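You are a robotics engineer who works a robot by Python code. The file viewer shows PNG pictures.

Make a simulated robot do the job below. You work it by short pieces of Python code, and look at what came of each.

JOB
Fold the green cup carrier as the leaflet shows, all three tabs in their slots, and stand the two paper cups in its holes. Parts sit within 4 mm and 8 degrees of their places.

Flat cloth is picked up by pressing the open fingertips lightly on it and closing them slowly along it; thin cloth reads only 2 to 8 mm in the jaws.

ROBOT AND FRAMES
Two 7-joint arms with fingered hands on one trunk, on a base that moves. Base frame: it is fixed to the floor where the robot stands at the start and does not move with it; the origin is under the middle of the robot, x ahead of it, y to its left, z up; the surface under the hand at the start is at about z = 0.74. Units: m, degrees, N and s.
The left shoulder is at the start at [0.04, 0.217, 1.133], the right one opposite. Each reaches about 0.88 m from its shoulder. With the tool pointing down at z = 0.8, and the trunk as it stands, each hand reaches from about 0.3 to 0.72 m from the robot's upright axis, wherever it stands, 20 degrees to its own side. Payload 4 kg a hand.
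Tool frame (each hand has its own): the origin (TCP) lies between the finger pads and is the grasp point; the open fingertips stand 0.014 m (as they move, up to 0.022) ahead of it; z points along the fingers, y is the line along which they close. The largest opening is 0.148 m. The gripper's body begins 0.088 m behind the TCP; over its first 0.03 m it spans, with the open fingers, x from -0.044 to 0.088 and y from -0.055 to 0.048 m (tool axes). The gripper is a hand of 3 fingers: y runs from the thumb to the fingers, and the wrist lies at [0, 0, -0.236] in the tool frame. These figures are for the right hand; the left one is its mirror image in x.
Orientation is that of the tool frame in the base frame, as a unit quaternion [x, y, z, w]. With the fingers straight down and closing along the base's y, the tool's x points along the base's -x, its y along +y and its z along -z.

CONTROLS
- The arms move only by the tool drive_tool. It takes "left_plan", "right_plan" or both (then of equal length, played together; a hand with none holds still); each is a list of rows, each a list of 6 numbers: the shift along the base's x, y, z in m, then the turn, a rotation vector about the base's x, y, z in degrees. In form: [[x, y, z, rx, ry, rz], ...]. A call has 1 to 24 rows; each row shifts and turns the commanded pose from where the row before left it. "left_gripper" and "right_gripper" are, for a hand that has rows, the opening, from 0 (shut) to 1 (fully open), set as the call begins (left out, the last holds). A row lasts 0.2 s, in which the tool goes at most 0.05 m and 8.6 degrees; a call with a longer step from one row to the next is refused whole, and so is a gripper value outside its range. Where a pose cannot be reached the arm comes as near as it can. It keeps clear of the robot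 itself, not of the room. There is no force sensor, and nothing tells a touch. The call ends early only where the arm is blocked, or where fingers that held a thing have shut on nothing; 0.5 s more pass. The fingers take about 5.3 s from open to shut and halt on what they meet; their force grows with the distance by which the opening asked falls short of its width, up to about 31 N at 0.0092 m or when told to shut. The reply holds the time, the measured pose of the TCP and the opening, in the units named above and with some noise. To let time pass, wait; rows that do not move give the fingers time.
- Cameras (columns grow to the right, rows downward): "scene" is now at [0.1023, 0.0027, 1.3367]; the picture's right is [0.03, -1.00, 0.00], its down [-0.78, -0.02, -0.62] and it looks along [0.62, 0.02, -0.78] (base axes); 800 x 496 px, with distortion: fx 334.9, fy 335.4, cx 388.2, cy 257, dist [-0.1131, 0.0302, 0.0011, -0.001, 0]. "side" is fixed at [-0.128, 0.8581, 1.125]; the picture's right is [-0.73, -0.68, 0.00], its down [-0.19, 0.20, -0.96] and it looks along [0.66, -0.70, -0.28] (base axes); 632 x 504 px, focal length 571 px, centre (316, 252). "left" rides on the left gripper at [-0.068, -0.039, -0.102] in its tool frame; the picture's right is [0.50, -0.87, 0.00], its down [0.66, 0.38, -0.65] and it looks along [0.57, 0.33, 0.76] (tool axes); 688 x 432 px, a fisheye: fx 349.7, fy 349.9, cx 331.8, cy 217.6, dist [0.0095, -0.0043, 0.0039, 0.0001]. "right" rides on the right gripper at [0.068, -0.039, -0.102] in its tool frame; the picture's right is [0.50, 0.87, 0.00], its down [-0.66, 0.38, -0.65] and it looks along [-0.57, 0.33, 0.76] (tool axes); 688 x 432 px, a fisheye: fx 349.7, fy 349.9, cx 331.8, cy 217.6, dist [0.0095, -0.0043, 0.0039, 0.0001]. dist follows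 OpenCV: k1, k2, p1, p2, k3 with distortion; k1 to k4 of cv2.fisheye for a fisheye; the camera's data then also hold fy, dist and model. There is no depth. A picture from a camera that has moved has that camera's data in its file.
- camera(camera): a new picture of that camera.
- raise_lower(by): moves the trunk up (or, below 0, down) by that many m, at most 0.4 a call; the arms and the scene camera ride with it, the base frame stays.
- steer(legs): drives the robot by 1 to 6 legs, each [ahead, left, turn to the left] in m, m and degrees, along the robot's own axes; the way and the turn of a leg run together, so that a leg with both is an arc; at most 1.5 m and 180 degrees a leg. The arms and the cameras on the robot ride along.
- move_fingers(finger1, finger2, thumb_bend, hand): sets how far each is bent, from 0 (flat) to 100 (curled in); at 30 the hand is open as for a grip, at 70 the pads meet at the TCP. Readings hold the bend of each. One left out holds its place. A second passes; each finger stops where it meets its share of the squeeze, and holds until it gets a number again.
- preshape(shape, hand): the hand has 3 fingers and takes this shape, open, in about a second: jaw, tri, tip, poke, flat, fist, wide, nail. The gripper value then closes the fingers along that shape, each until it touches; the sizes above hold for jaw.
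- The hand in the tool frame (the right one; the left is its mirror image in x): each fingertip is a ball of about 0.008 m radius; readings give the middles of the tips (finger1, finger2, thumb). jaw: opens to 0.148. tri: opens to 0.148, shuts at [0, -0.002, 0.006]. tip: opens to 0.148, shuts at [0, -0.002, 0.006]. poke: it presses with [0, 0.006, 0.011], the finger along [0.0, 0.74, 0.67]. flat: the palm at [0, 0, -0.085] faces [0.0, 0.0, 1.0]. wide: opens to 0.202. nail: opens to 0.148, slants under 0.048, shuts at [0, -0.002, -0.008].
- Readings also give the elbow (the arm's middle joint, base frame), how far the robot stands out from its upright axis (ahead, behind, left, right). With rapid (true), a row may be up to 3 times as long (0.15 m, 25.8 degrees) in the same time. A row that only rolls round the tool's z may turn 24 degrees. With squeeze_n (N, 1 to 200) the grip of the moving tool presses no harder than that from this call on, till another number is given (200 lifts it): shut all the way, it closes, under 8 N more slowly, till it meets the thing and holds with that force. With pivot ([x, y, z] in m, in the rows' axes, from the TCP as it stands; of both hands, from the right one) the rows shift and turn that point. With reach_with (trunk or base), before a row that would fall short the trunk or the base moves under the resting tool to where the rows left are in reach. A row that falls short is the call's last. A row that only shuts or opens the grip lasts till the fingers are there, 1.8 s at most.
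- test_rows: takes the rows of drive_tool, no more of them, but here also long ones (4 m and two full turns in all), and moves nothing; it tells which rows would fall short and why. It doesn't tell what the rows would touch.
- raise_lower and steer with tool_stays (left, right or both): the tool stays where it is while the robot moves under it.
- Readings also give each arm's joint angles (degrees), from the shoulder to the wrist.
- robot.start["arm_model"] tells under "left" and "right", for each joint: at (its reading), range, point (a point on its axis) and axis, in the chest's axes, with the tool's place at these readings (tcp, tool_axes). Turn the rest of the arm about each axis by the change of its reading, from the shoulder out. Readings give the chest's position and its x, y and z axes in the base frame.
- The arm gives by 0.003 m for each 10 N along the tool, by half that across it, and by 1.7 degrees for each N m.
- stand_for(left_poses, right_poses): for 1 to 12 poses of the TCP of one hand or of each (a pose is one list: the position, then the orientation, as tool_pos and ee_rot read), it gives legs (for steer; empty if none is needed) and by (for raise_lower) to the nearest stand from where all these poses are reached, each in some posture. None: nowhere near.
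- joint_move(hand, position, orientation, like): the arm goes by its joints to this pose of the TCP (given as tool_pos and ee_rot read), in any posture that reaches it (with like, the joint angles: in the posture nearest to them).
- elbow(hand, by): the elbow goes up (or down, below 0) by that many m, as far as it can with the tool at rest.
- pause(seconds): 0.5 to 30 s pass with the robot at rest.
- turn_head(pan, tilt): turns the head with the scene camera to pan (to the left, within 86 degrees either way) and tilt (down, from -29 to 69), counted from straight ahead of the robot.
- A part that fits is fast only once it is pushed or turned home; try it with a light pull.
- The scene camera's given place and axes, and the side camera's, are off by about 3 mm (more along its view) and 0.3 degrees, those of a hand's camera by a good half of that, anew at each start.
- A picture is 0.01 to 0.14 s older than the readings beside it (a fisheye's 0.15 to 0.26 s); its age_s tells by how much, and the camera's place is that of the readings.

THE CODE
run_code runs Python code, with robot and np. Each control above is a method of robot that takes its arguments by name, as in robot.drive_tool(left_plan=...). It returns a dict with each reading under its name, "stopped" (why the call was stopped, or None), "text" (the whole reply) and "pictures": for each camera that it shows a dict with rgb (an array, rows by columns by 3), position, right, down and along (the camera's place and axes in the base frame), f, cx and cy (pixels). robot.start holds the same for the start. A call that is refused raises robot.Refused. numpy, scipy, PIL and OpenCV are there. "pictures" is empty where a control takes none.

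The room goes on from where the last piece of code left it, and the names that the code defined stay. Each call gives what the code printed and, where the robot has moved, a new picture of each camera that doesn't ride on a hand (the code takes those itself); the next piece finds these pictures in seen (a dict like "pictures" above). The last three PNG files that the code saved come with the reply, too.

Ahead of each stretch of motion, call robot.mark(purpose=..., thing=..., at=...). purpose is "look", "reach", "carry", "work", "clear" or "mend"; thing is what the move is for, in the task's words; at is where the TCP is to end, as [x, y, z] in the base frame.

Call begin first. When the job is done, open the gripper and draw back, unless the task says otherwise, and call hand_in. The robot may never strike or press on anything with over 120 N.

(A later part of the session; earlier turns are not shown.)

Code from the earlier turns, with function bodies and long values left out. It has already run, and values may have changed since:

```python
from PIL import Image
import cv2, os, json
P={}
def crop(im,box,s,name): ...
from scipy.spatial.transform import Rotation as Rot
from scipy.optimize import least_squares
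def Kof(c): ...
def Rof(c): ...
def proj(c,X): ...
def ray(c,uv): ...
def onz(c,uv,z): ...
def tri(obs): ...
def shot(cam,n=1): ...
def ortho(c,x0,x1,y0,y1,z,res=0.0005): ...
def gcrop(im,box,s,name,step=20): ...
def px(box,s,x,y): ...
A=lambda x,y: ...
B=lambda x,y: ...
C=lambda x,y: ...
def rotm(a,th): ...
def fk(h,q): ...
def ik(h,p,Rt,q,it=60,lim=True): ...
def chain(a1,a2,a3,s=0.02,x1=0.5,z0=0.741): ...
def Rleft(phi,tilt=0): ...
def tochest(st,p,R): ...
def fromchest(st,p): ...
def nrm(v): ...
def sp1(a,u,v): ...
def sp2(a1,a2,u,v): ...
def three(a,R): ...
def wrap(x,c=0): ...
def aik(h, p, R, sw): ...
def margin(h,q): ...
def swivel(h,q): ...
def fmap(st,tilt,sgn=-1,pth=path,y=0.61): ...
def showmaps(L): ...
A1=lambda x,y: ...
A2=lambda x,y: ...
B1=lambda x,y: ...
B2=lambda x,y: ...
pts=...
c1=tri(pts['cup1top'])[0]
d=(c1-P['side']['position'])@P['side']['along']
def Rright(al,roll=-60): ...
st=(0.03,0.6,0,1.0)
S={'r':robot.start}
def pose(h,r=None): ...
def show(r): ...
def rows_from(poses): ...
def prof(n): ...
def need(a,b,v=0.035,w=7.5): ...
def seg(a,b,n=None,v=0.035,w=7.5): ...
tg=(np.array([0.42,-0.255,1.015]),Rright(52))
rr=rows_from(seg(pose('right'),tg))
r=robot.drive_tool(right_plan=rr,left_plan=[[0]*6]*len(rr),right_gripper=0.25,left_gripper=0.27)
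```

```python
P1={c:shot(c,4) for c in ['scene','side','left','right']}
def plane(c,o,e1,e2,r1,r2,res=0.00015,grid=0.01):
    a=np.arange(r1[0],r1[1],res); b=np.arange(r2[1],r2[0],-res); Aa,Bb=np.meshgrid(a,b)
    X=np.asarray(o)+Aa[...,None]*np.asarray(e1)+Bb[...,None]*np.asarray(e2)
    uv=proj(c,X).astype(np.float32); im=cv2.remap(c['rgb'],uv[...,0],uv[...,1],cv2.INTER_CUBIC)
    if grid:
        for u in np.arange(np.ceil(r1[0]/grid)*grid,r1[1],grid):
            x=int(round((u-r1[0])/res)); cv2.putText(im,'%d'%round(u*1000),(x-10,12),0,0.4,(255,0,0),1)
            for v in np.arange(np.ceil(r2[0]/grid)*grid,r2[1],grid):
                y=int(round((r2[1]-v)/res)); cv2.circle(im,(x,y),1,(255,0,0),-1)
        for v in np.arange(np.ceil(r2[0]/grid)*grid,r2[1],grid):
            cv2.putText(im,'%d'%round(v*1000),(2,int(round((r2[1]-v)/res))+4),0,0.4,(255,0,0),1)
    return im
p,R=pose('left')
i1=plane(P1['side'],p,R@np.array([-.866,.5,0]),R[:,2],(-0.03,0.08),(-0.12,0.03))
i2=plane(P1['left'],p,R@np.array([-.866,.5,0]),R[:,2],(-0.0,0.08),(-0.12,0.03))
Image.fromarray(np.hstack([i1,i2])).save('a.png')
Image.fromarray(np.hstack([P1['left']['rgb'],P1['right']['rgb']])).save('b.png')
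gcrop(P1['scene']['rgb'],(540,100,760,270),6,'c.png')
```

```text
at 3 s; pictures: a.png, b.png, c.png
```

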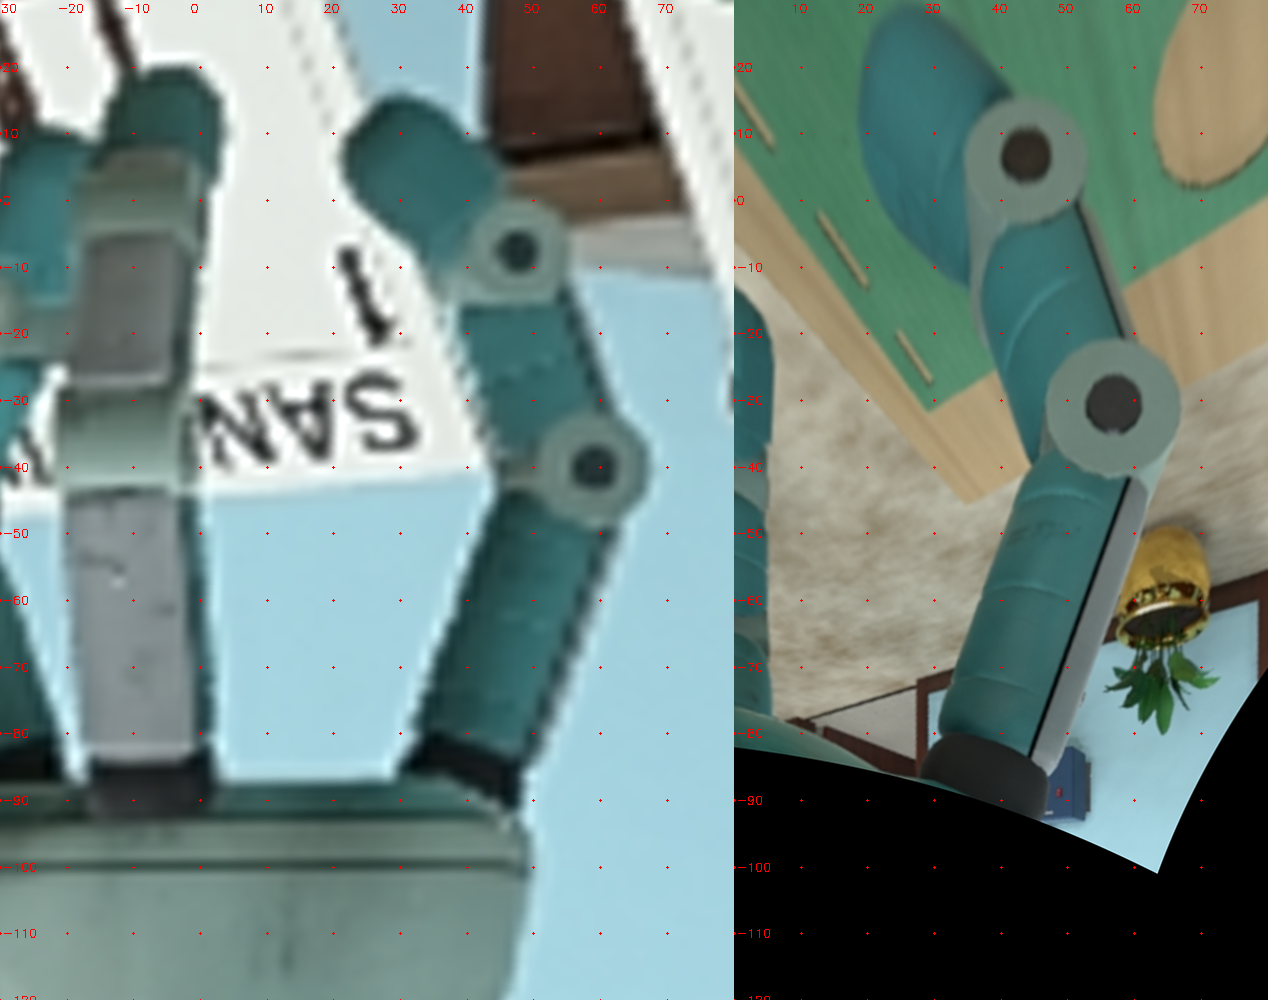

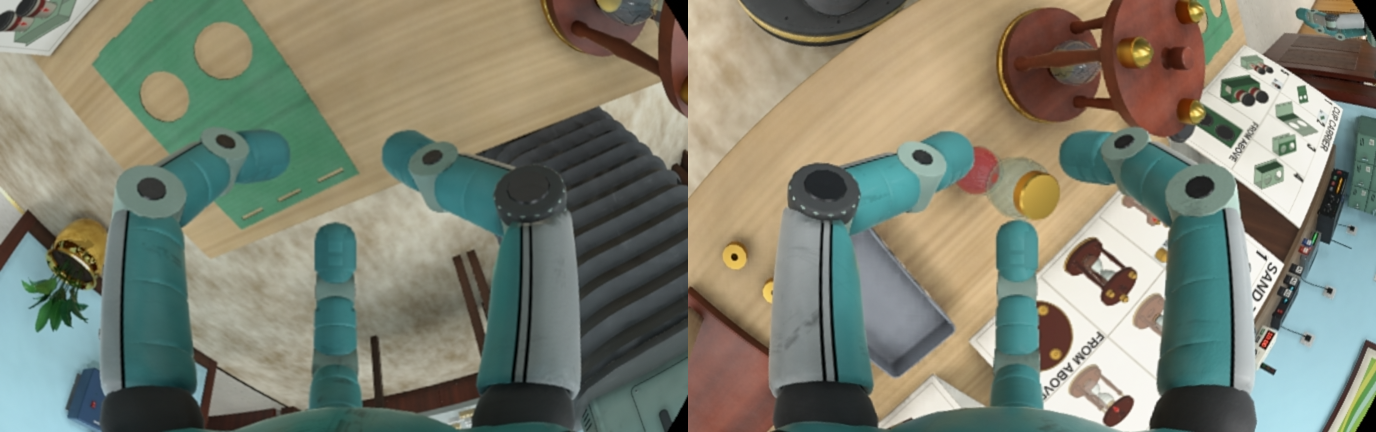

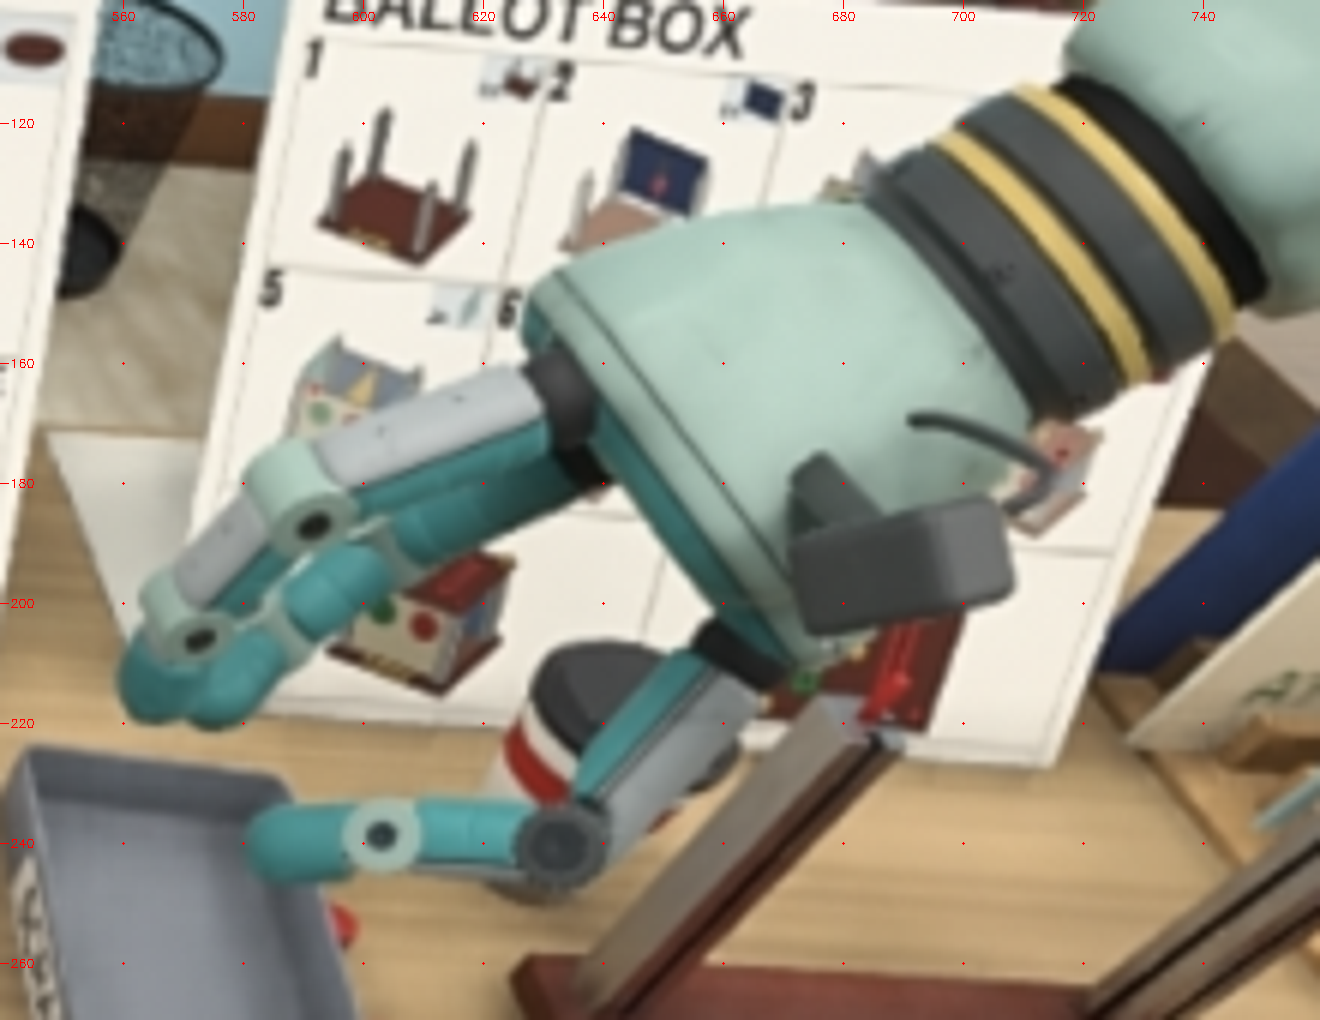

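```python
FL=[0.0525,0.034,0.0205]; FB=np.array([0.036,-0.089])
def fing2(r,z=0.006):
    def pts(v):
        a=np.array([v[0],v[0]+v[1],v[0]+1.72*v[1]]); return np.vstack([FB,FB+np.cumsum(np.c_[-np.sin(a),np.cos(a)]*np.array(FL)[:,None],0)])
    s=least_squares(lambda v:pts(v)[-1]-[r,z],[-0.3,0.6]); return pts(s.x)
FT={b:fing2(0.082-(b-30)*0.074/40) for b in range(30,71)}
print(FT[30],FT[59],FT[70])
def handpts(h,bends,n=5):
    sx=1 if h=='right' else -1; out=[]; rad=[]; tips=[]
    for b,d in zip(bends,[(sx*.866,.5),(-sx*.866,.5),(0,-1)]):
        f=FT[int(round(b))]; J=np.c_[f[:,0]*d[0],f[:,0]*d[1],f[:,1]]; tips.append(J[-1])
        for k,rr_ in enumerate([0.0105,0.0095,0.0085]):
            for s in np.linspace(0,1,n): out.append(J[k]*(1-s)+J[k+1]*s); rad.append(rr_)
    for a in np.radians(np.arange(0,360,30)):
        out.append([0.04*np.cos(a),0.04*np.sin(a),-0.097]); rad.append(0.01)
    out.append([sx*0.074,-0.043,-0.110]); rad.append(0.024)
    out.append([0,0,-0.17]); rad.append(0.035); out.append([0,0,-0.236]); rad.append(0.06)
    return np.array(out),np.array(rad),np.array(tips)
def Rhold(yaw,pitch,roll):
    return rotm([0,0,1],np.radians(yaw-90))@Rright(pitch)@rotm([0,0,1],np.radians(roll))
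def holdclear(R,HP,d,xt=0.455):
    X,rad,tips=HP; W=(X-tips[2])@R.T+[xt,d,0.010]   # y=0 sheet edge, z=0 table
    inside=np.minimum(np.minimum(W[:,0]-0.402,0.498-W[:,0]),0.045-W[:,2])
    dy=-W[:,1]
    dist=np.where(inside>0,np.hypot(inside,np.maximum(dy,0)),np.where(dy>0,dy,np.maximum(dy,inside)))-rad
    tb=W[:,2]-rad; tb[39:45]=1
    return dist.min(),tb.min(),dist.argmin()
res=[]
for bends in [(60,60,30),(70,70,30),(60,45,30)]:
    HP=handpts('right',bends)
    for yaw in range(10,80,5):
        for pitch in range(10,55,5):
            for roll in range(-30,41,10):
                R=Rhold(yaw,pitch,roll); c=holdclear(R,HP,0.025,0.465); res.append((min(c[0],c[1]),bends,yaw,pitch,roll,c))
res.sort(key=lambda x:-x[0])
for x in res[:25]: print(x[1:5],np.round(x[5],4))
showmaps([((0.03,0.6,0,1.0),15),((0.03,0.65,0,1.0),15),((0.0,0.62,0,1.03),15),((0.03,0.62,0,1.06),15)])
```

```text
[[ 0.036  -0.089 ]
 [ 0.0659 -0.0459]
 [ 0.0781 -0.0141]
 [ 0.082   0.006 ]] [[ 0.036  -0.089 ]
 [ 0.0546 -0.0399]
 [ 0.0435 -0.0078]
 [ 0.0284  0.006 ]] [[ 0.036  -0.089 ]
 [ 0.0402 -0.0367]
 [ 0.0241 -0.0067]
 [ 0.008   0.006 ]]
((70, 70, 30), 45, 20, 10) [ 0.0102  0.0123 36.    ]
((70, 70, 30), 35, 15, 10) [ 0.0117  0.0101 36.    ]
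((70, 70, 30), 40, 15, 10) [ 0.0127  0.0101 36.    ]
((70, 70, 30), 45, 15, 10) [ 0.0136  0.0101 37.    ]
((70, 70, 30), 50, 15, 10) [ 0.0098  0.0101 14.    ]
((70, 70, 30), 40, 20, 10) [ 0.0092  0.0123 36.    ]
((60, 60, 30), 40, 10, 0) [ 0.0126  0.0088 57.    ]
((70, 70, 30), 40, 10, 0) [ 0.0126  0.0088 57.    ]
((70, 70, 30), 45, 10, 0) [ 0.0107  0.0088 14.    ]
((60, 45, 30), 40, 10, 0) [ 0.0126  0.0088 57.    ]
((60, 60, 30), 45, 10, 0) [ 0.0084  0.0088 14.    ]
((60, 45, 30), 45, 10, 0) [ 0.0084  0.0088 14.    ]
((70, 70, 30), 45, 15, 0) [ 0.0077  0.0111 14.    ]
((70, 70, 30), 50, 20, 10) [ 0.0075  0.0123 14.    ]
((60, 60, 30), 45, 25, 10) [ 0.0067  0.0073 36.    ]
((70, 70, 30), 45, 25, 10) [ 0.0067  0.0145 36.    ]
((70, 70, 30), 30, 10, 10) [ 0.0107  0.0067 57.    ]
((70, 70, 30), 35, 10, 10) [ 0.0153  0.0067 36.    ]
((70, 70, 30), 40, 10, 10) [ 0.0163  0.0067 36.    ]
((70, 70, 30), 45, 10, 10) [ 0.0167  0.0067 37.    ]
((70, 70, 30), 50, 10, 10) [ 0.0121  0.0067 14.    ]
((60, 60, 30), 40, 15, 0) [ 0.0066  0.0111 57.    ]
((70, 70, 30), 40, 15, 0) [ 0.0066  0.0111 57.    ]
((60, 45, 30), 40, 15, 0) [ 0.0066  0.0111 57.    ]
((70, 70, 30), 35, 20, 10) [ 0.0066  0.0123 57.    ]
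[((0.03, 0.6, 0, 1.0), 15), ((0.03, 0.65, 0, 1.0), 15), ((0.0, 0.62, 0, 1.03), 15), ((0.03, 0.62, 0, 1.06), 15)]
 120 .....................+77+...|....................++7+....|.....................++7+...|.....................+7+....
 110 ...................+++++75++|......................+7+.ss|...................+++++7+++|...................++++77++.
 100 ...............+++5555555577|................+++555555575|................+++555555555|...............+++5555555555
  90 +++.........+++5555555+++...|++...........++5555555++...s|+...........+++55555555+++.+|+..........++++5555555+++.++
  80 55555+++++555555555+++......|555++++++++55555555++.......|55+++++++++555555555+++.....|55++++++++5555555555++......
  70 55555555555555555+++........|5555555555555555+++.........|555555555555555555+++.......|55555555555555555+++........
  60 +555555555555+++++..........|++55555555++++++............|55555555555555+++++.........|5555555555555+++++..........
  50 ++++++++++++++++............|..+++++++...................|+++++++++++++++++...........|++++++++++++++++............
  40 ............................|............................|++++++......................|............................
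  30 ............................|............................|............................|............................
  20 ............................|............................|............................|............................
  10 ............................|............................|............................|............................
   0 ............................|............................|............................|............................
 -10 ...............+++++++++++..|............................|............................|............................
 -20 ........+++++++55           |..++++++++++++++++++666666++|.......++++++++++6        6+|.......+++++++++56       6++
 -30 .++++++++++++5              |+++++++++++++++6            |...+++++++++++              |..+++++++++++5
at 3 s; pictures: none, as the robot has not moved
```

```python
st=(0.02,0.63,0,1.0)
HP=handpts('right',(69,69,30)); Rh=Rhold(45,19,10)
for y in [0.347,0.45]:
    tcp=np.array([0.465,y,0.75])-Rh@HP[2][2]
    for sw in [40,60,80,100]:
        for q in aik('right',*tochest(st,tcp,Rh),sw):
            if q[5]>0: ps=fromchest(st,fk('right',q)[2]); print(y,sw,np.round(q),np.round(ps[3],2),np.round(ps[5],2))
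robot.mark(purpose='reach',thing='green cup carrier',at=[0.515,0.29,0.78])
r=robot.steer(legs=[[0.02,0.63,0]]); show(r)
```

```text
0.347 40 [   5.   42.   18.  107. -109.   78. -175.] [0.11 0.16 0.74] [0.36 0.14 0.86]
0.347 60 [   0.   55.    7.  107.  -92.   56. -171.] [0.09 0.11 0.8 ] [0.36 0.14 0.86]
0.347 80 [   0.   69.   -8.  107.  -69.   37. -176.] [0.09 0.07 0.87] [0.36 0.14 0.86]
0.347 100 [ 27.  82. -48. 107. -27.  23. 156.] [0.11 0.05 0.94] [0.36 0.14 0.86]
0.45 40 [   7.   38.    5.  121. -123.   69. -156.] [0.13 0.19 0.72] [0.36 0.24 0.86]
0.45 60 [   7.   53.   -9.  121. -113.   47. -143.] [0.12 0.13 0.78] [0.36 0.24 0.86]
0.45 80 [  17.   67.  -30.  121. -108.   25. -130.] [0.13 0.08 0.86] [0.36 0.24 0.86]
0.45 100 [  57.   76.  -81.  121. -141.    4.  -80.] [0.16 0.07 0.94] [0.36 0.24 0.86]
stopped: None t 7.1 base [0.0171, 0.6348, 0.2] chest [0.024, 0.6311, 1.1319]
  left [0.5585, 0.9032, 1.0008] [-0.002, 1.0, 0.001, -0.001] w 0.0406 bend [59.0, 59.0, 59.0] 
    tips [[-0.0245, 0.0139, 0.0064], [0.0243, 0.0143, 0.0063], [-0.0004, -0.0278, 0.0062]] q [105.6, 42.7, -96.0, 87.2, -118.0, 116.9, -84.7] elb [0.3354, 1.0751, 1.2053]
  right [0.4399, 0.3788, 1.0168] [0.471, 0.82, 0.282, -0.165] w 0.0388 bend [60.0, 60.0, 60.0] 
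    tips [[0.0234, 0.0132, 0.005], [-0.023, 0.0135, 0.0049], [-0.0004, -0.0278, 0.0062]] q [69.6, 66.6, -48.8, 110.4, -95.4, 105.2, 162.8] elb [0.2217, 0.0898, 1.0944]
at 7 s; pictures: scene, side
```

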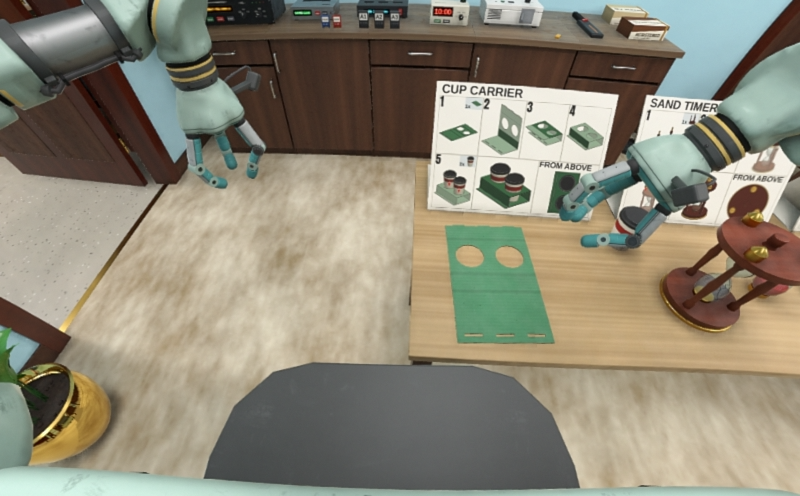

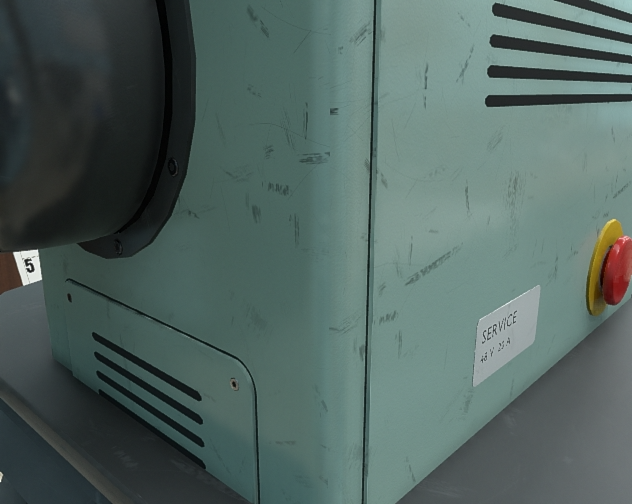

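```python
P2={c:shot(c,4) for c in ['scene','right']}
ims=[plane(P2[c],[0,0,0.742],[0,-1,0],[1,0,0],(-0.63,-0.29),(0.34,0.76),0.0004,0.02) for c in ['scene','right']]
Image.fromarray(np.hstack(ims)).save('a.png')
def handcam(h,p,R):
    sx=1 if h=='right' else -1
    c=dict(P[h]); p0,R0=pose(h,robot.start)
    for k in ['right','down','along']: c[k]=R@R0.T@P[h][k]
    c['position']=p+R@np.array([sx*0.068,-0.039,-0.102]); return c
def simview(c,hands,lines):
    im=np.full(c['rgb'].shape,255,np.uint8)
    for a,b,col in lines:
        uv=proj(c,np.linspace(a,b,20)); cv2.polylines(im,[uv.round().astype(np.int32)],False,col,1)
    ov=im.copy()
    for h,p,R,b in hands:
        X,rad,_=handpts(h,b,12); W=X@R.T+p
        for w,rr_ in list(zip(W,rad))[:108]:
            uv=proj(c,w); cv2.circle(ov,tuple(int(v) for v in uv),int(c['f']*rr_/np.linalg.norm(w-c['position'])),(0,120,140),-1)
    return (0.4*im+0.6*ov).astype(np.uint8)
def boxlines(y0,y1,ang=(90,90,90),x1=0.5):
    t=np.radians(np.cumsum(ang)); pts=[(x1-0.115,0.742),(x1,0.742)]
    for l,a in zip([0.045,0.1,0.043],t): pts.append((pts[-1][0]+l*np.cos(a),pts[-1][1]+l*np.sin(a)))
    L=[([x,y0,z],[x,y1,z],(0,140,0)) for x,z in pts]
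    for y in (y0,y1): L+=[([a[0],y,a[1]],[b[0],y,b[1]],(0,140,0)) for a,b in zip(pts[:-1],pts[1:])]
    for k in (-1,0,1):
        yc=(y0+y1)/2+k*0.062
        for dx in (-.003,.003): L.append(([x1-0.1+dx,yc-.018,0.742],[x1-0.1+dx,yc+.018,0.742],(255,0,0)))
    return L
st=(0.017,0.631,0.3,1.0); ims=[]
for name,R,b,k in [('thumb',Rhold(45,19,10),(69,69,30),2),('f2',Rhold(45,19,130),(69,30,69),1)]:
    tips=handpts('right',b)[2]
    for y in [0.347,0.45]:
        tcp=np.array([0.465,y,0.75])-R@tips[k]
        for sw in [60,80,100]:
            print(name,y,sw,[np.round(q) for q in aik('right',*tochest(st,tcp,R),sw)])
    ims.append(simview(handcam('right',tcp,R),[('right',tcp,R,b)],boxlines(0.425,0.615)))
Rl=Rleft(270,15); pl=np.array([0.403,0.608,0.77])
ims.append(simview(handcam('left',pl,Rl),[('left',pl,Rl,(68,68,68))],boxlines(0.425,0.615)))
Image.fromarray(np.hstack(ims)).save('b.png')
gcrop(P2['scene']['rgb'],(420,75,630,225),7,'c.png')
```

```text
thumb 0.347 60 [array([  0.,  55.,   7., 107., 118., -56.,  38.]), array([   0.,   55.,    7.,  107.,  -92.,   56., -172.])]
thumb 0.347 80 [array([  0.,  69.,  -8., 107., 130., -37.,  22.]), array([   0.,   69.,   -8.,  107.,  -69.,   37., -176.])]
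thumb 0.347 100 [array([ 27.,  82., -48., 107., 164., -23., -13.]), array([ 27.,  82., -48., 107., -27.,  23., 156.])]
thumb 0.45 60 [array([  7.,  53.,  -8., 120.,  91., -47.,  60.]), array([   7.,   53.,   -8.,  120., -113.,   47., -144.])]
thumb 0.45 80 [array([ 17.,  67., -30., 120.,  86., -25.,  61.]), array([  17.,   67.,  -30.,  120., -107.,   25., -131.])]
thumb 0.45 100 [array([ 57.,  76., -81., 120.,  46.,  -4.,  98.]), array([  57.,   76.,  -81.,  120., -136.,    4.,  -84.])]
f2 0.347 60 [array([  0.,  55.,   7., 107., 118., -56., 158.]), array([  0.,  55.,   7., 107., -92.,  56., -52.])]
f2 0.347 80 [array([  0.,  69.,  -8., 107., 130., -37., 142.]), array([  0.,  69.,  -8., 107., -69.,  37., -56.])]
f2 0.347 100 [array([ 27.,  82., -48., 107., 164., -23., 107.]), array([ 27.,  82., -48., 107., -27.,  23., -84.])]
f2 0.45 60 [array([   7.,   53.,   -8.,  120.,   91.,  -47., -180.]), array([   7.,   53.,   -8.,  120., -113.,   47.,  -24.])]
f2 0.45 80 [array([  17.,   67.,  -30.,  120.,   86.,  -25., -179.]), array([  17.,   67.,  -30.,  120., -107.,   25.,  -11.])]
f2 0.45 100 [array([  56.,   76.,  -81.,  120.,   46.,   -4., -142.]), array([  56.,   76.,  -81.,  120., -136.,    4.,   36.])]
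at 7 s; pictures: a.png, c.png
```

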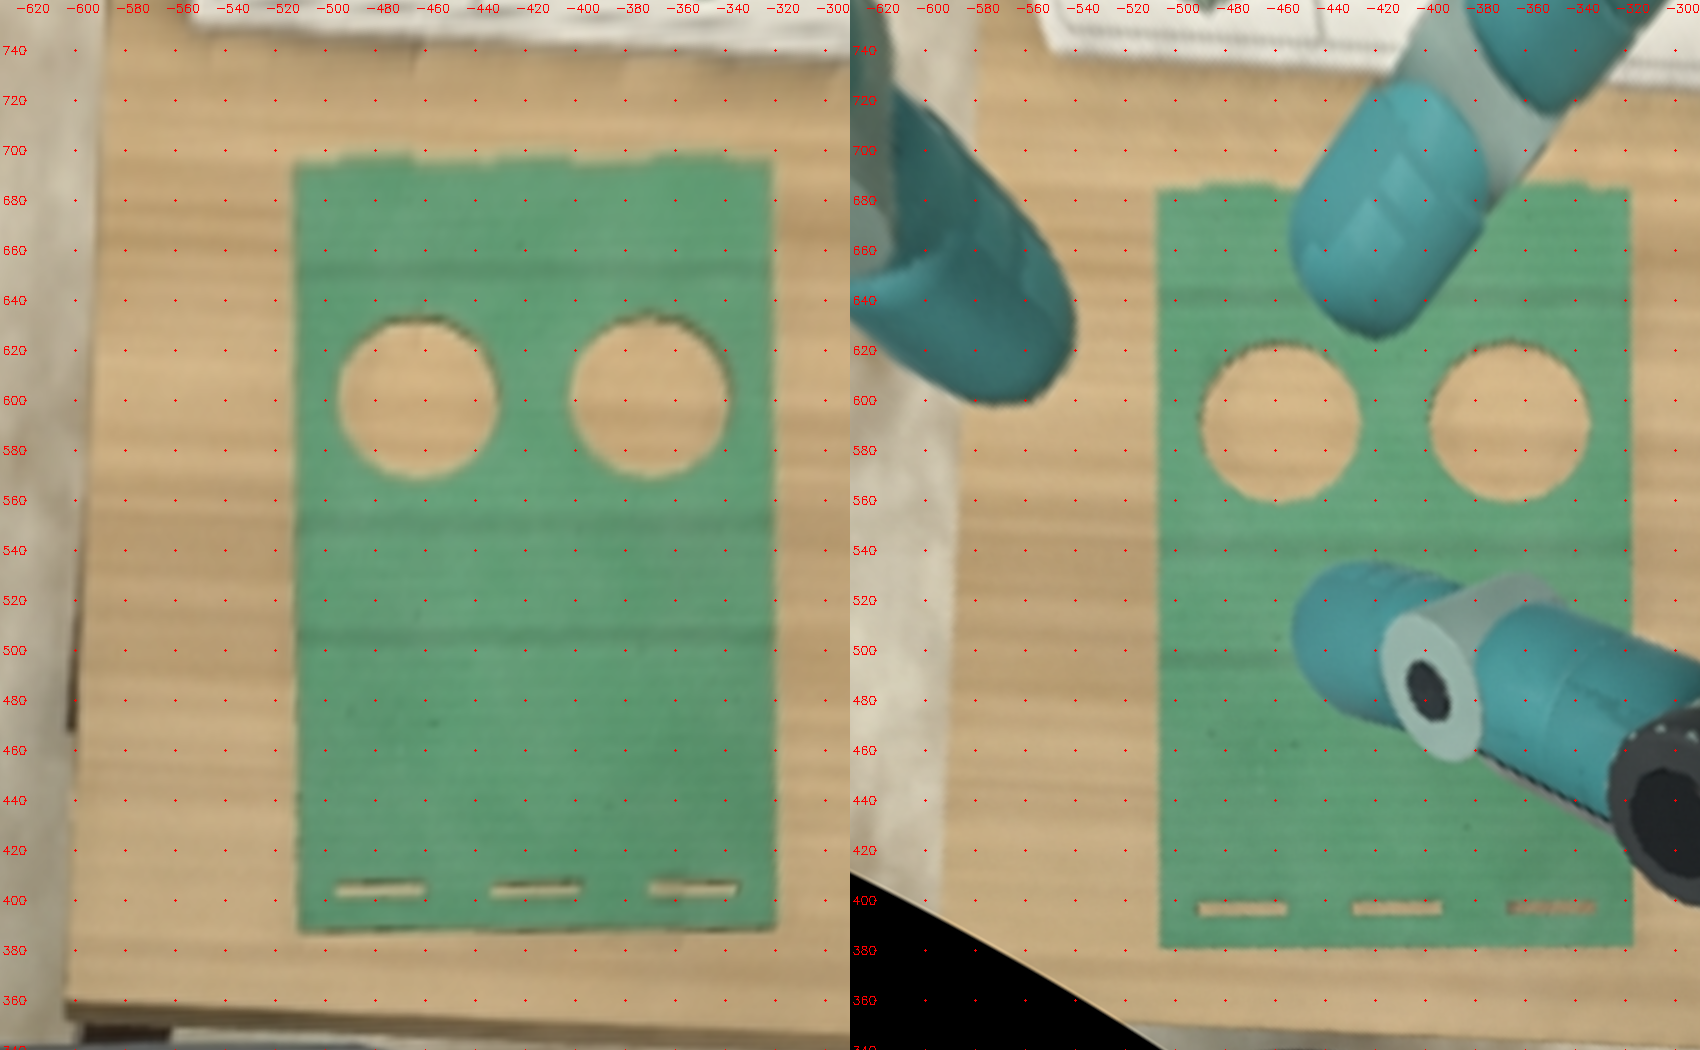

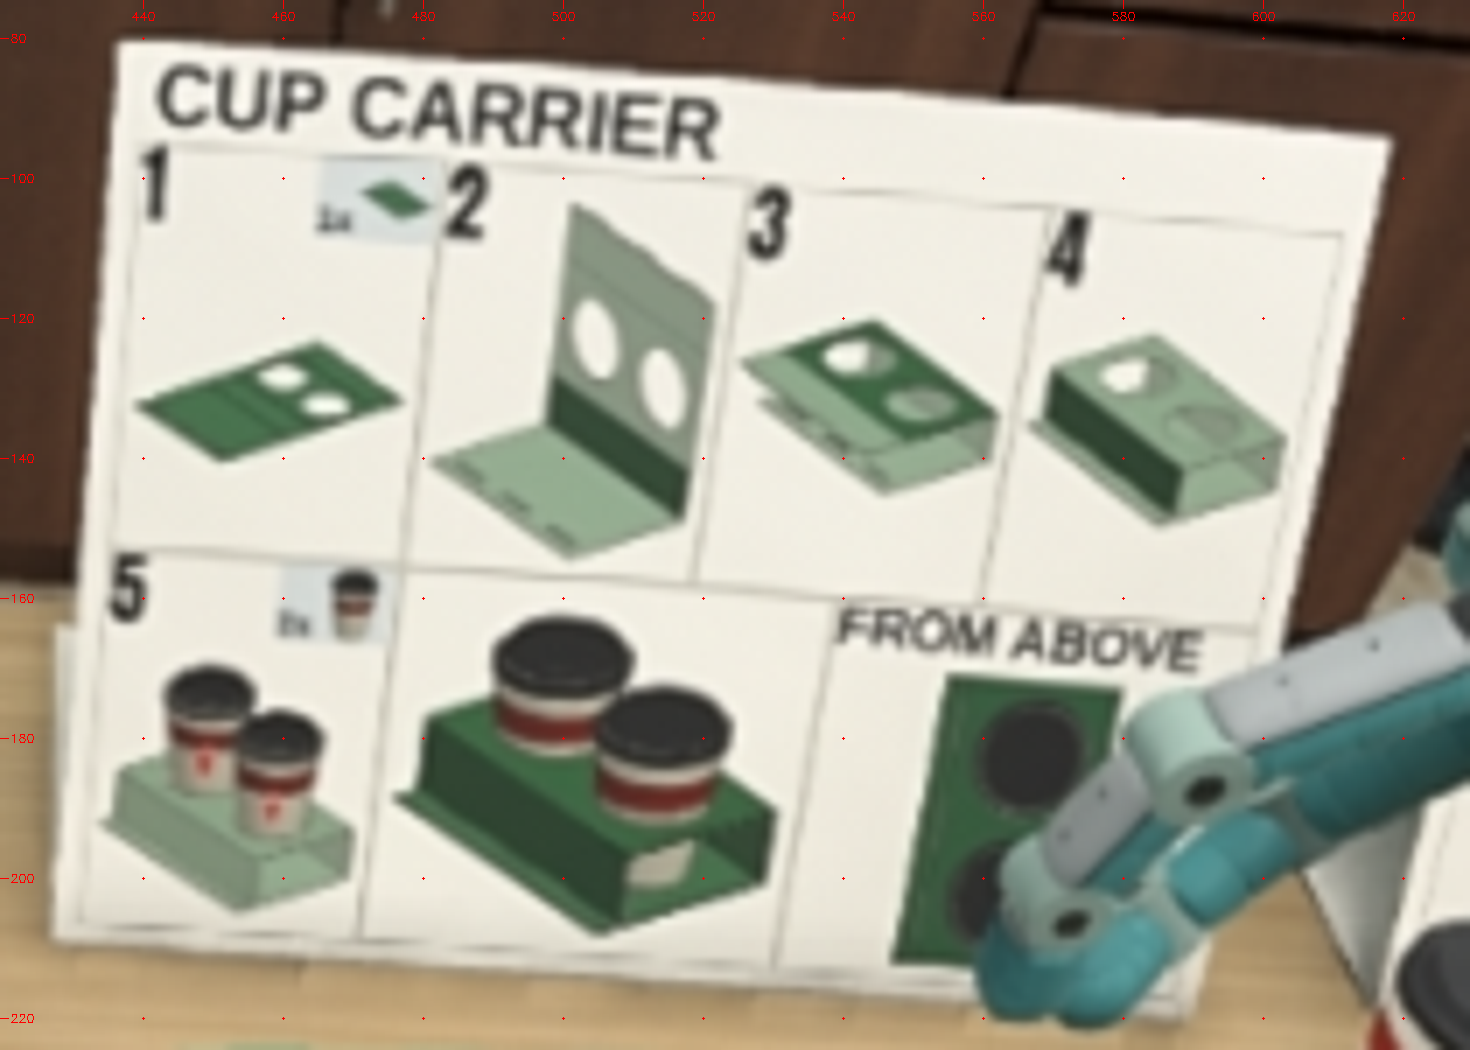

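View /workdir/runs/start0/b.png

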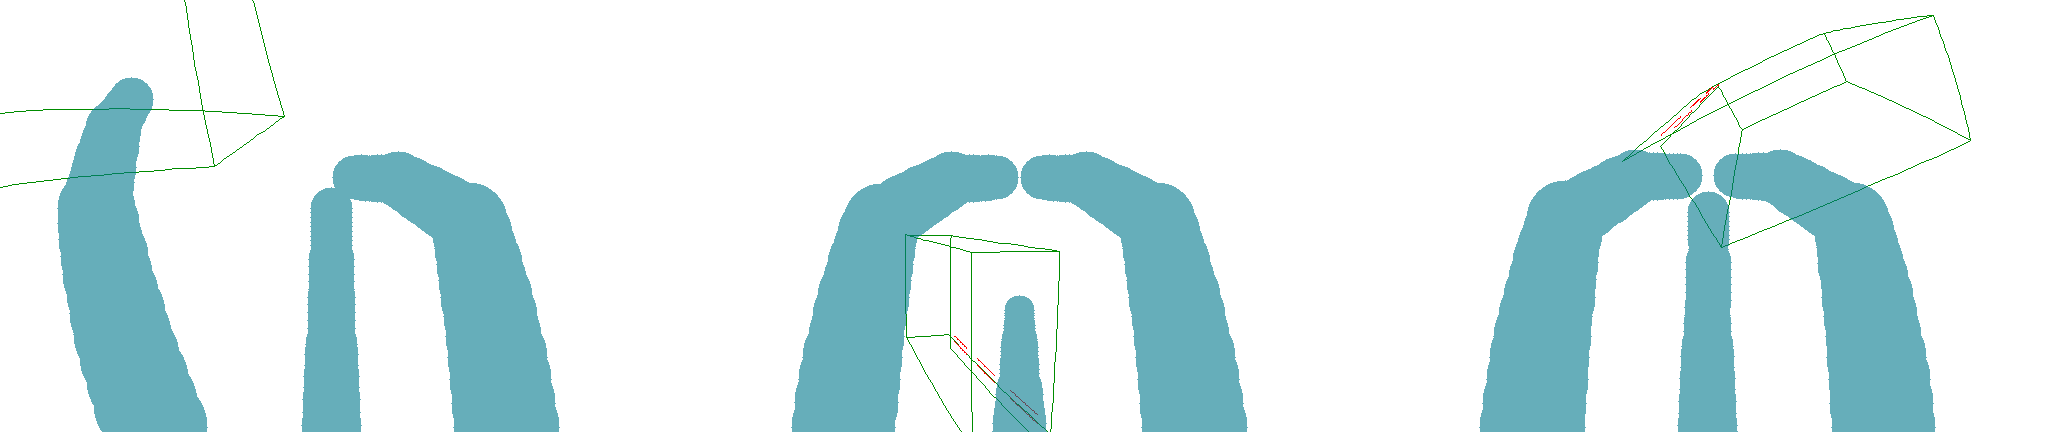

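```python
def curst():
    r=S['r']; c=r['chest position']; hd=r['robot x, y, heading'][2]; return (c[0]-0.007,c[1],hd,c[2])
st=curst()
Rh=Rhold(45,19,130); tipsR=handpts('right',(69,30,69))[2]
pR=np.array([0.465,0.347,0.75+0.13+0.035])-Rh@tipsR[1]
qR=[q for q in aik('right',*tochest(st,pR,Rh),78) if q[5]>0][0]
RL0=Rleft(0,15); pL=np.array([0.661,0.611,0.738+0.13])-RL0[:,2]*0.056
qL=[q for q in aik('left',*tochest(st,pL,RL0),25) if q[5]<0][0]
print(pR,qR,pL,qL)
for h,q1,b in [('right',qR,(69,30,69)),('left',qL,(59,59,59))]:
    q0=np.array(S['r'][h+'_joint angles']); X,rad,_=handpts(h,b)
    for s in np.linspace(0,1,11):
        x,R,ps,ax=fk(h,q0+(q1-q0)*s); W=fromchest(st,X@R.T+x)
        print(h,round(s,1),np.round(fromchest(st,x),3),'zmin',round((W[:,2]-rad).min(),3),'elb',np.round(fromchest(st,ps[3]),2),'wr',np.round(fromchest(st,ps[5]),2))
```

```text
[0.5219 0.295  0.9435] [  1.1024  70.8578  -4.1928 109.312  -72.5281  39.0889 -50.0539] [0.6465 0.6651 0.868 ] [ 39.4482  13.3427 -19.2042  58.3396 132.7848 -78.6138 116.72  ]
right 0.0 [0.434 0.378 1.021] zmin 0.983 elb [0.22 0.09 1.09] wr [0.43 0.23 1.21]
right 0.1 [0.445 0.382 1.01 ] zmin 0.991 elb [0.21 0.09 1.08] wr [0.43 0.22 1.18]
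right 0.2 [0.455 0.384 1.   ] zmin 0.977 elb [0.2  0.08 1.06] wr [0.43 0.21 1.16]
right 0.3 [0.465 0.384 0.991] zmin 0.967 elb [0.19 0.08 1.05] wr [0.43 0.2  1.14]
right 0.4 [0.475 0.38  0.983] zmin 0.959 elb [0.18 0.08 1.04] wr [0.42 0.2  1.12]
right 0.5 [0.485 0.374 0.976] zmin 0.937 elb [0.17 0.08 1.03] wr [0.42 0.19 1.1 ]
right 0.6 [0.494 0.364 0.969] zmin 0.927 elb [0.15 0.08 1.02] wr [0.41 0.18 1.08]
right 0.7 [0.503 0.351 0.962] zmin 0.929 elb [0.14 0.08 1.02] wr [0.4  0.17 1.06]
right 0.8 [0.51  0.335 0.956] zmin 0.921 elb [0.12 0.07 1.01] wr [0.39 0.16 1.05]
right 0.9 [0.517 0.316 0.949] zmin 0.917 elb [0.11 0.07 1.01] wr [0.38 0.15 1.03]
right 1.0 [0.522 0.295 0.943] zmin 0.906 elb [0.09 0.07 1.01] wr [0.36 0.14 1.02]
left 0.0 [0.555 0.903 1.005] zmin 0.991 elb [0.34 1.07 1.21] wr [0.55 0.9  1.24]
left 0.1 [0.559 0.781 1.014] zmin 0.991 elb [0.35 1.06 1.18] wr [0.57 0.89 1.23]
left 0.2 [0.566 0.68  1.072] zmin 1.035 elb [0.37 1.04 1.15] wr [0.58 0.87 1.21]
left 0.3 [0.597 0.631 1.157] zmin 1.096 elb [0.38 1.03 1.12] wr [0.59 0.86 1.18]
left 0.4 [0.662 0.642 1.223] zmin 1.095 elb [0.38 1.01 1.09] wr [0.6  0.86 1.15]
left 0.5 [0.744 0.693 1.226] zmin 1.062 elb [0.38 1.   1.05] wr [0.61 0.86 1.12]
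left 0.6 [0.81  0.744 1.153] zmin 1.023 elb [0.38 0.98 1.01] wr [0.62 0.86 1.08]
left 0.7 [0.83  0.76  1.035] zmin 0.977 elb [0.37 0.97 0.98] wr [0.62 0.87 1.04]
left 0.8 [0.795 0.733 0.926] zmin 0.876 elb [0.35 0.95 0.94] wr [0.62 0.88 0.99]
left 0.9 [0.724 0.689 0.869] zmin 0.821 elb [0.33 0.94 0.91] wr [0.61 0.88 0.93]
left 1.0 [0.646 0.665 0.868] zmin 0.808 elb [0.31 0.92 0.88] wr [0.59 0.89 0.87]
at 7 s; pictures: none, as the robot has not moved
```

```python
def quat(R): return [float(v) for v in Rot.from_matrix(R).as_quat()]
def L(v): return [float(x) for x in v]
robot.mark(purpose='reach',thing='base of the green cup carrier',at=[0.522,0.295,0.778])
r=robot.move_fingers(finger1=68,finger2=30,thumb_bend=68,hand='right'); S['r']=r
r=robot.joint_move(hand='right',position=L(pR),orientation=quat(Rh),like=L(qR)); show(r)
assert not r['stopped']
robot.mark(purpose='reach',thing='tab wall of the green cup carrier',at=[0.6465,0.665,0.738])
r=robot.joint_move(hand='left',position=L(pL),orientation=quat(RL0),like=L(qL)); show(r)
print(swivel('left',r['left_joint angles']),swivel('right',r['right_joint angles']))
```

```text
stopped: None t 13.4 base [0.0171, 0.6349, 0.2] chest [0.0224, 0.6315, 1.1313]
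  left [0.5577, 0.905, 1.0007] [-0.002, 1.0, 0.0, -0.001] w 0.0406 bend [59.0, 59.0, 59.0] 
    tips [[-0.0245, 0.0139, 0.0064], [0.0243, 0.0143, 0.0063], [-0.0004, -0.0278, 0.0062]] q [105.6, 42.7, -96.0, 87.1, -118.0, 116.9, -84.8] elb [0.3354, 1.0751, 1.2053]
  right [0.5207, 0.2967, 0.9429] [0.721, -0.379, 0.173, -0.554] w 0.0052 bend [68.0, 30.0, 68.0] 
    tips [[0.0104, 0.0059, 0.006], [-0.071, 0.0403, 0.0064], [-0.0007, -0.0123, 0.0062]] q [-0.9, 71.0, -1.7, 110.0, -72.6, 39.0, -49.5] elb [0.0911, 0.0723, 1.0161]
stopped: None t 21.9 base [0.0171, 0.6349, 0.2] chest [0.0228, 0.6322, 1.1305]
  left [0.647, 0.6646, 0.8692] [0.092, -0.701, 0.702, -0.09] w 0.0406 bend [59.0, 59.0, 59.0] 
    tips [[-0.0245, 0.0139, 0.0064], [0.0243, 0.0143, 0.0063], [-0.0004, -0.0278, 0.0062]] q [39.4, 13.5, -19.7, 59.6, 132.8, -78.0, 117.2] elb [0.3065, 0.9261, 0.8727]
  right [0.5209, 0.2965, 0.9428] [0.721, -0.379, 0.173, -0.554] w 0.0052 bend [68.0, 30.0, 68.0] 
    tips [[0.0104, 0.0059, 0.006], [-0.071, 0.0403, 0.0064], [-0.0007, -0.0123, 0.0062]] q [-0.8, 71.5, -2.2, 110.1, -71.8, 38.3, -49.5] elb [0.0899, 0.0722, 1.0134]
25.38658194635491 78.42549138673893
at 22 s; pictures: scene, side
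```

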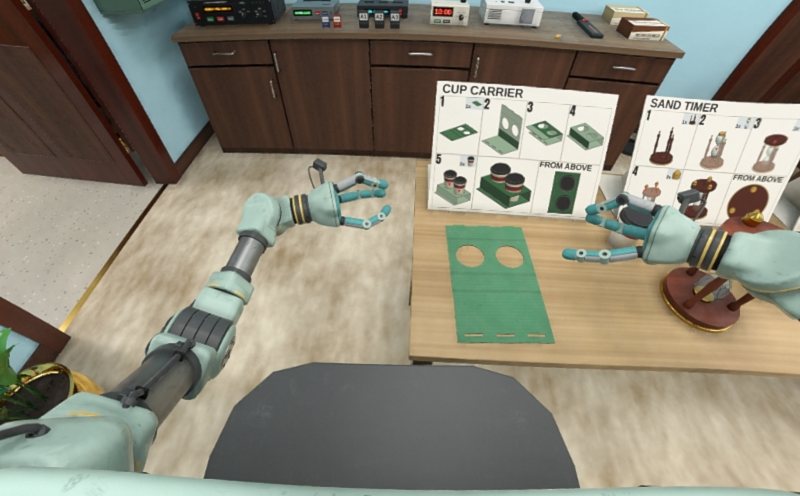

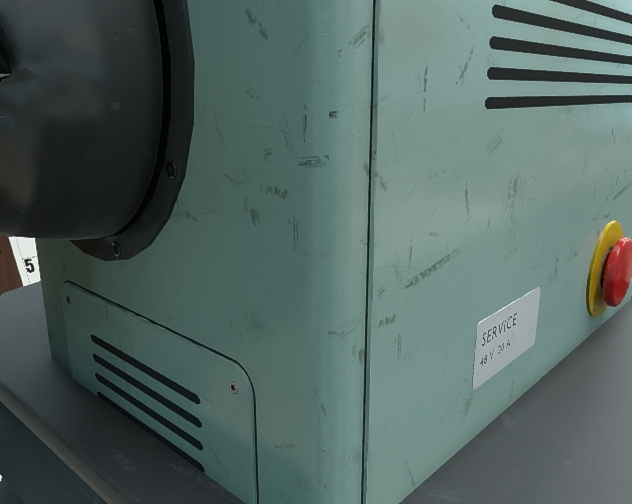

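```python
P3={c:shot(c,3) for c in ['scene','left','right']}
Image.fromarray(np.hstack([P3['left']['rgb'],P3['right']['rgb']])).save('a.png')
pth=[(a,0,0) for a in range(0,90,15)]+[(90,a,0) for a in range(0,90,15)]+[(90,90,a) for a in range(0,91,15)]+[(90,90,105),(90,90,120)]
ps=[pose('left')]
for pp in pth:
    x,z,ph=chain(*pp,s=0.0165); ps.append((np.array([x,0.611,z+0.13]),Rleft(ph,15)))
t=robot.test_rows(left_plan=rows_from(ps)); print(t['text']); print({k:v for k,v in t.items() if k not in('text',)})
```

```text
every row is in reach
left fingertips at the last pose, as now bent (base frame): [[0.408, 0.612, 0.872], [0.385, 0.599, 0.912], [0.433, 0.606, 0.913]]
{'stopped': None, 'every row is in reach': '', 'left fingertips at the last pose, as now bent (base frame)': [[0.408, 0.612, 0.872], [0.385, 0.599, 0.912], [0.433, 0.606, 0.913]], 'pictures': {}}
at 22 s; pictures: scene, side, a.png
```

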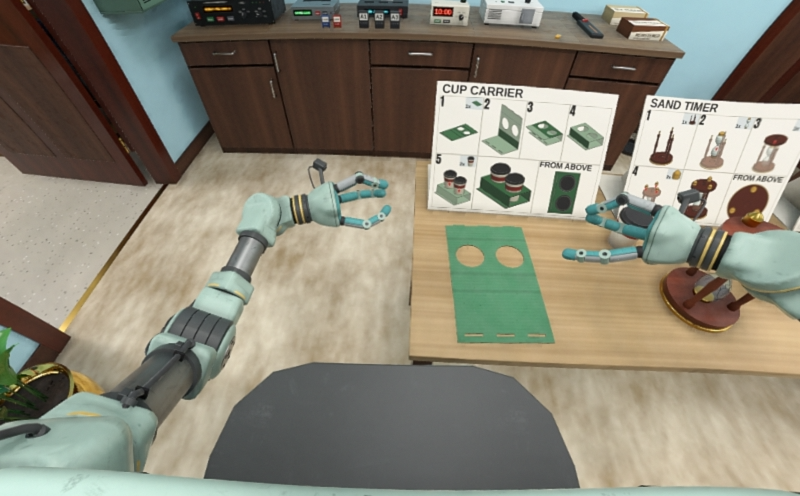

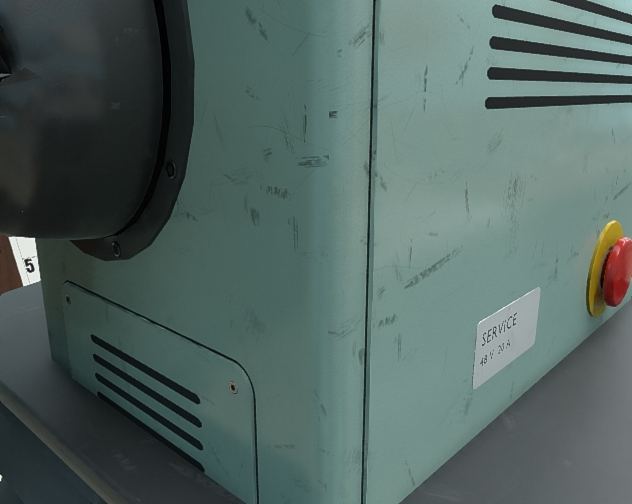

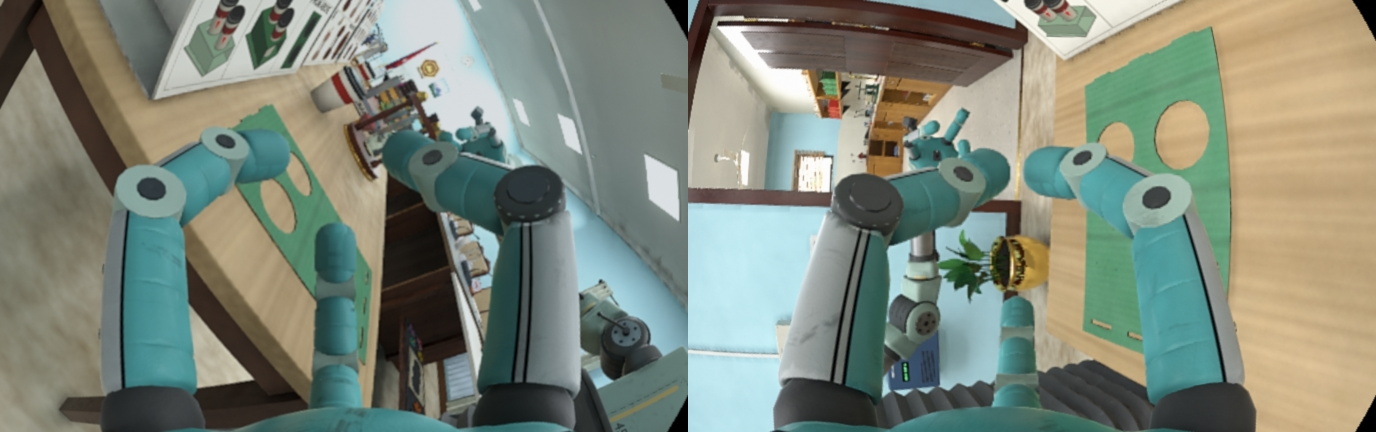

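```python
robot.mark(purpose='reach',thing='base of the green cup carrier',at=[0.522,0.295,0.778])
r=robot.raise_lower(by=-0.13); show(r)
def tipsw(h,r=None):
    r=r or S['r']; p,R=pose(h,r); return np.array(r[h+'_fingertips'])@R.T+p
print(tipsw('right'),tipsw('left'))
P4={c:shot(c,4) for c in ['scene','left','right']}
Image.fromarray(np.hstack([P4['left']['rgb'],P4['right']['rgb']])).save('a.png')
ims=[plane(P4[c],[0,0,0.742],[0,-1,0],[1,0,0],(-0.63,-0.29),(0.34,0.76),0.0004,0.02) for c in ['scene','right']]
Image.fromarray(np.hstack(ims)).save('b.png')
```

```text
stopped: None t 24.1 base [0.0171, 0.6349, 0.2] chest [0.0227, 0.6318, 1.0037]
  left [0.6457, 0.6658, 0.738] [-0.092, 0.701, -0.701, 0.09] w 0.0406 bend [59.0, 59.0, 59.0] 
    tips [[-0.0245, 0.0139, 0.0064], [0.0243, 0.0143, 0.0063], [-0.0004, -0.0278, 0.0062]] q [39.4, 13.6, -19.6, 59.7, 132.7, -78.1, 117.2] elb [0.303, 0.926, 0.7434]
  right [0.522, 0.2947, 0.8133] [0.72, -0.379, 0.173, -0.555] w 0.0052 bend [68.0, 30.0, 68.0] 
    tips [[0.0104, 0.0059, 0.006], [-0.071, 0.0403, 0.0064], [-0.0007, -0.0123, 0.0062]] q [-0.8, 71.7, -2.4, 110.1, -71.4, 38.1, -49.8] elb [0.0877, 0.0709, 0.8876]
[[0.5307 0.2905 0.8041]
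 [0.4657 0.3475 0.7859]
 [0.53   0.3005 0.8229]] [[0.671  0.6659 0.724 ]
 [0.6238 0.6535 0.7238]
 [0.6477 0.6599 0.7658]]
at 24 s; pictures: scene, side, a.png, b.png
```

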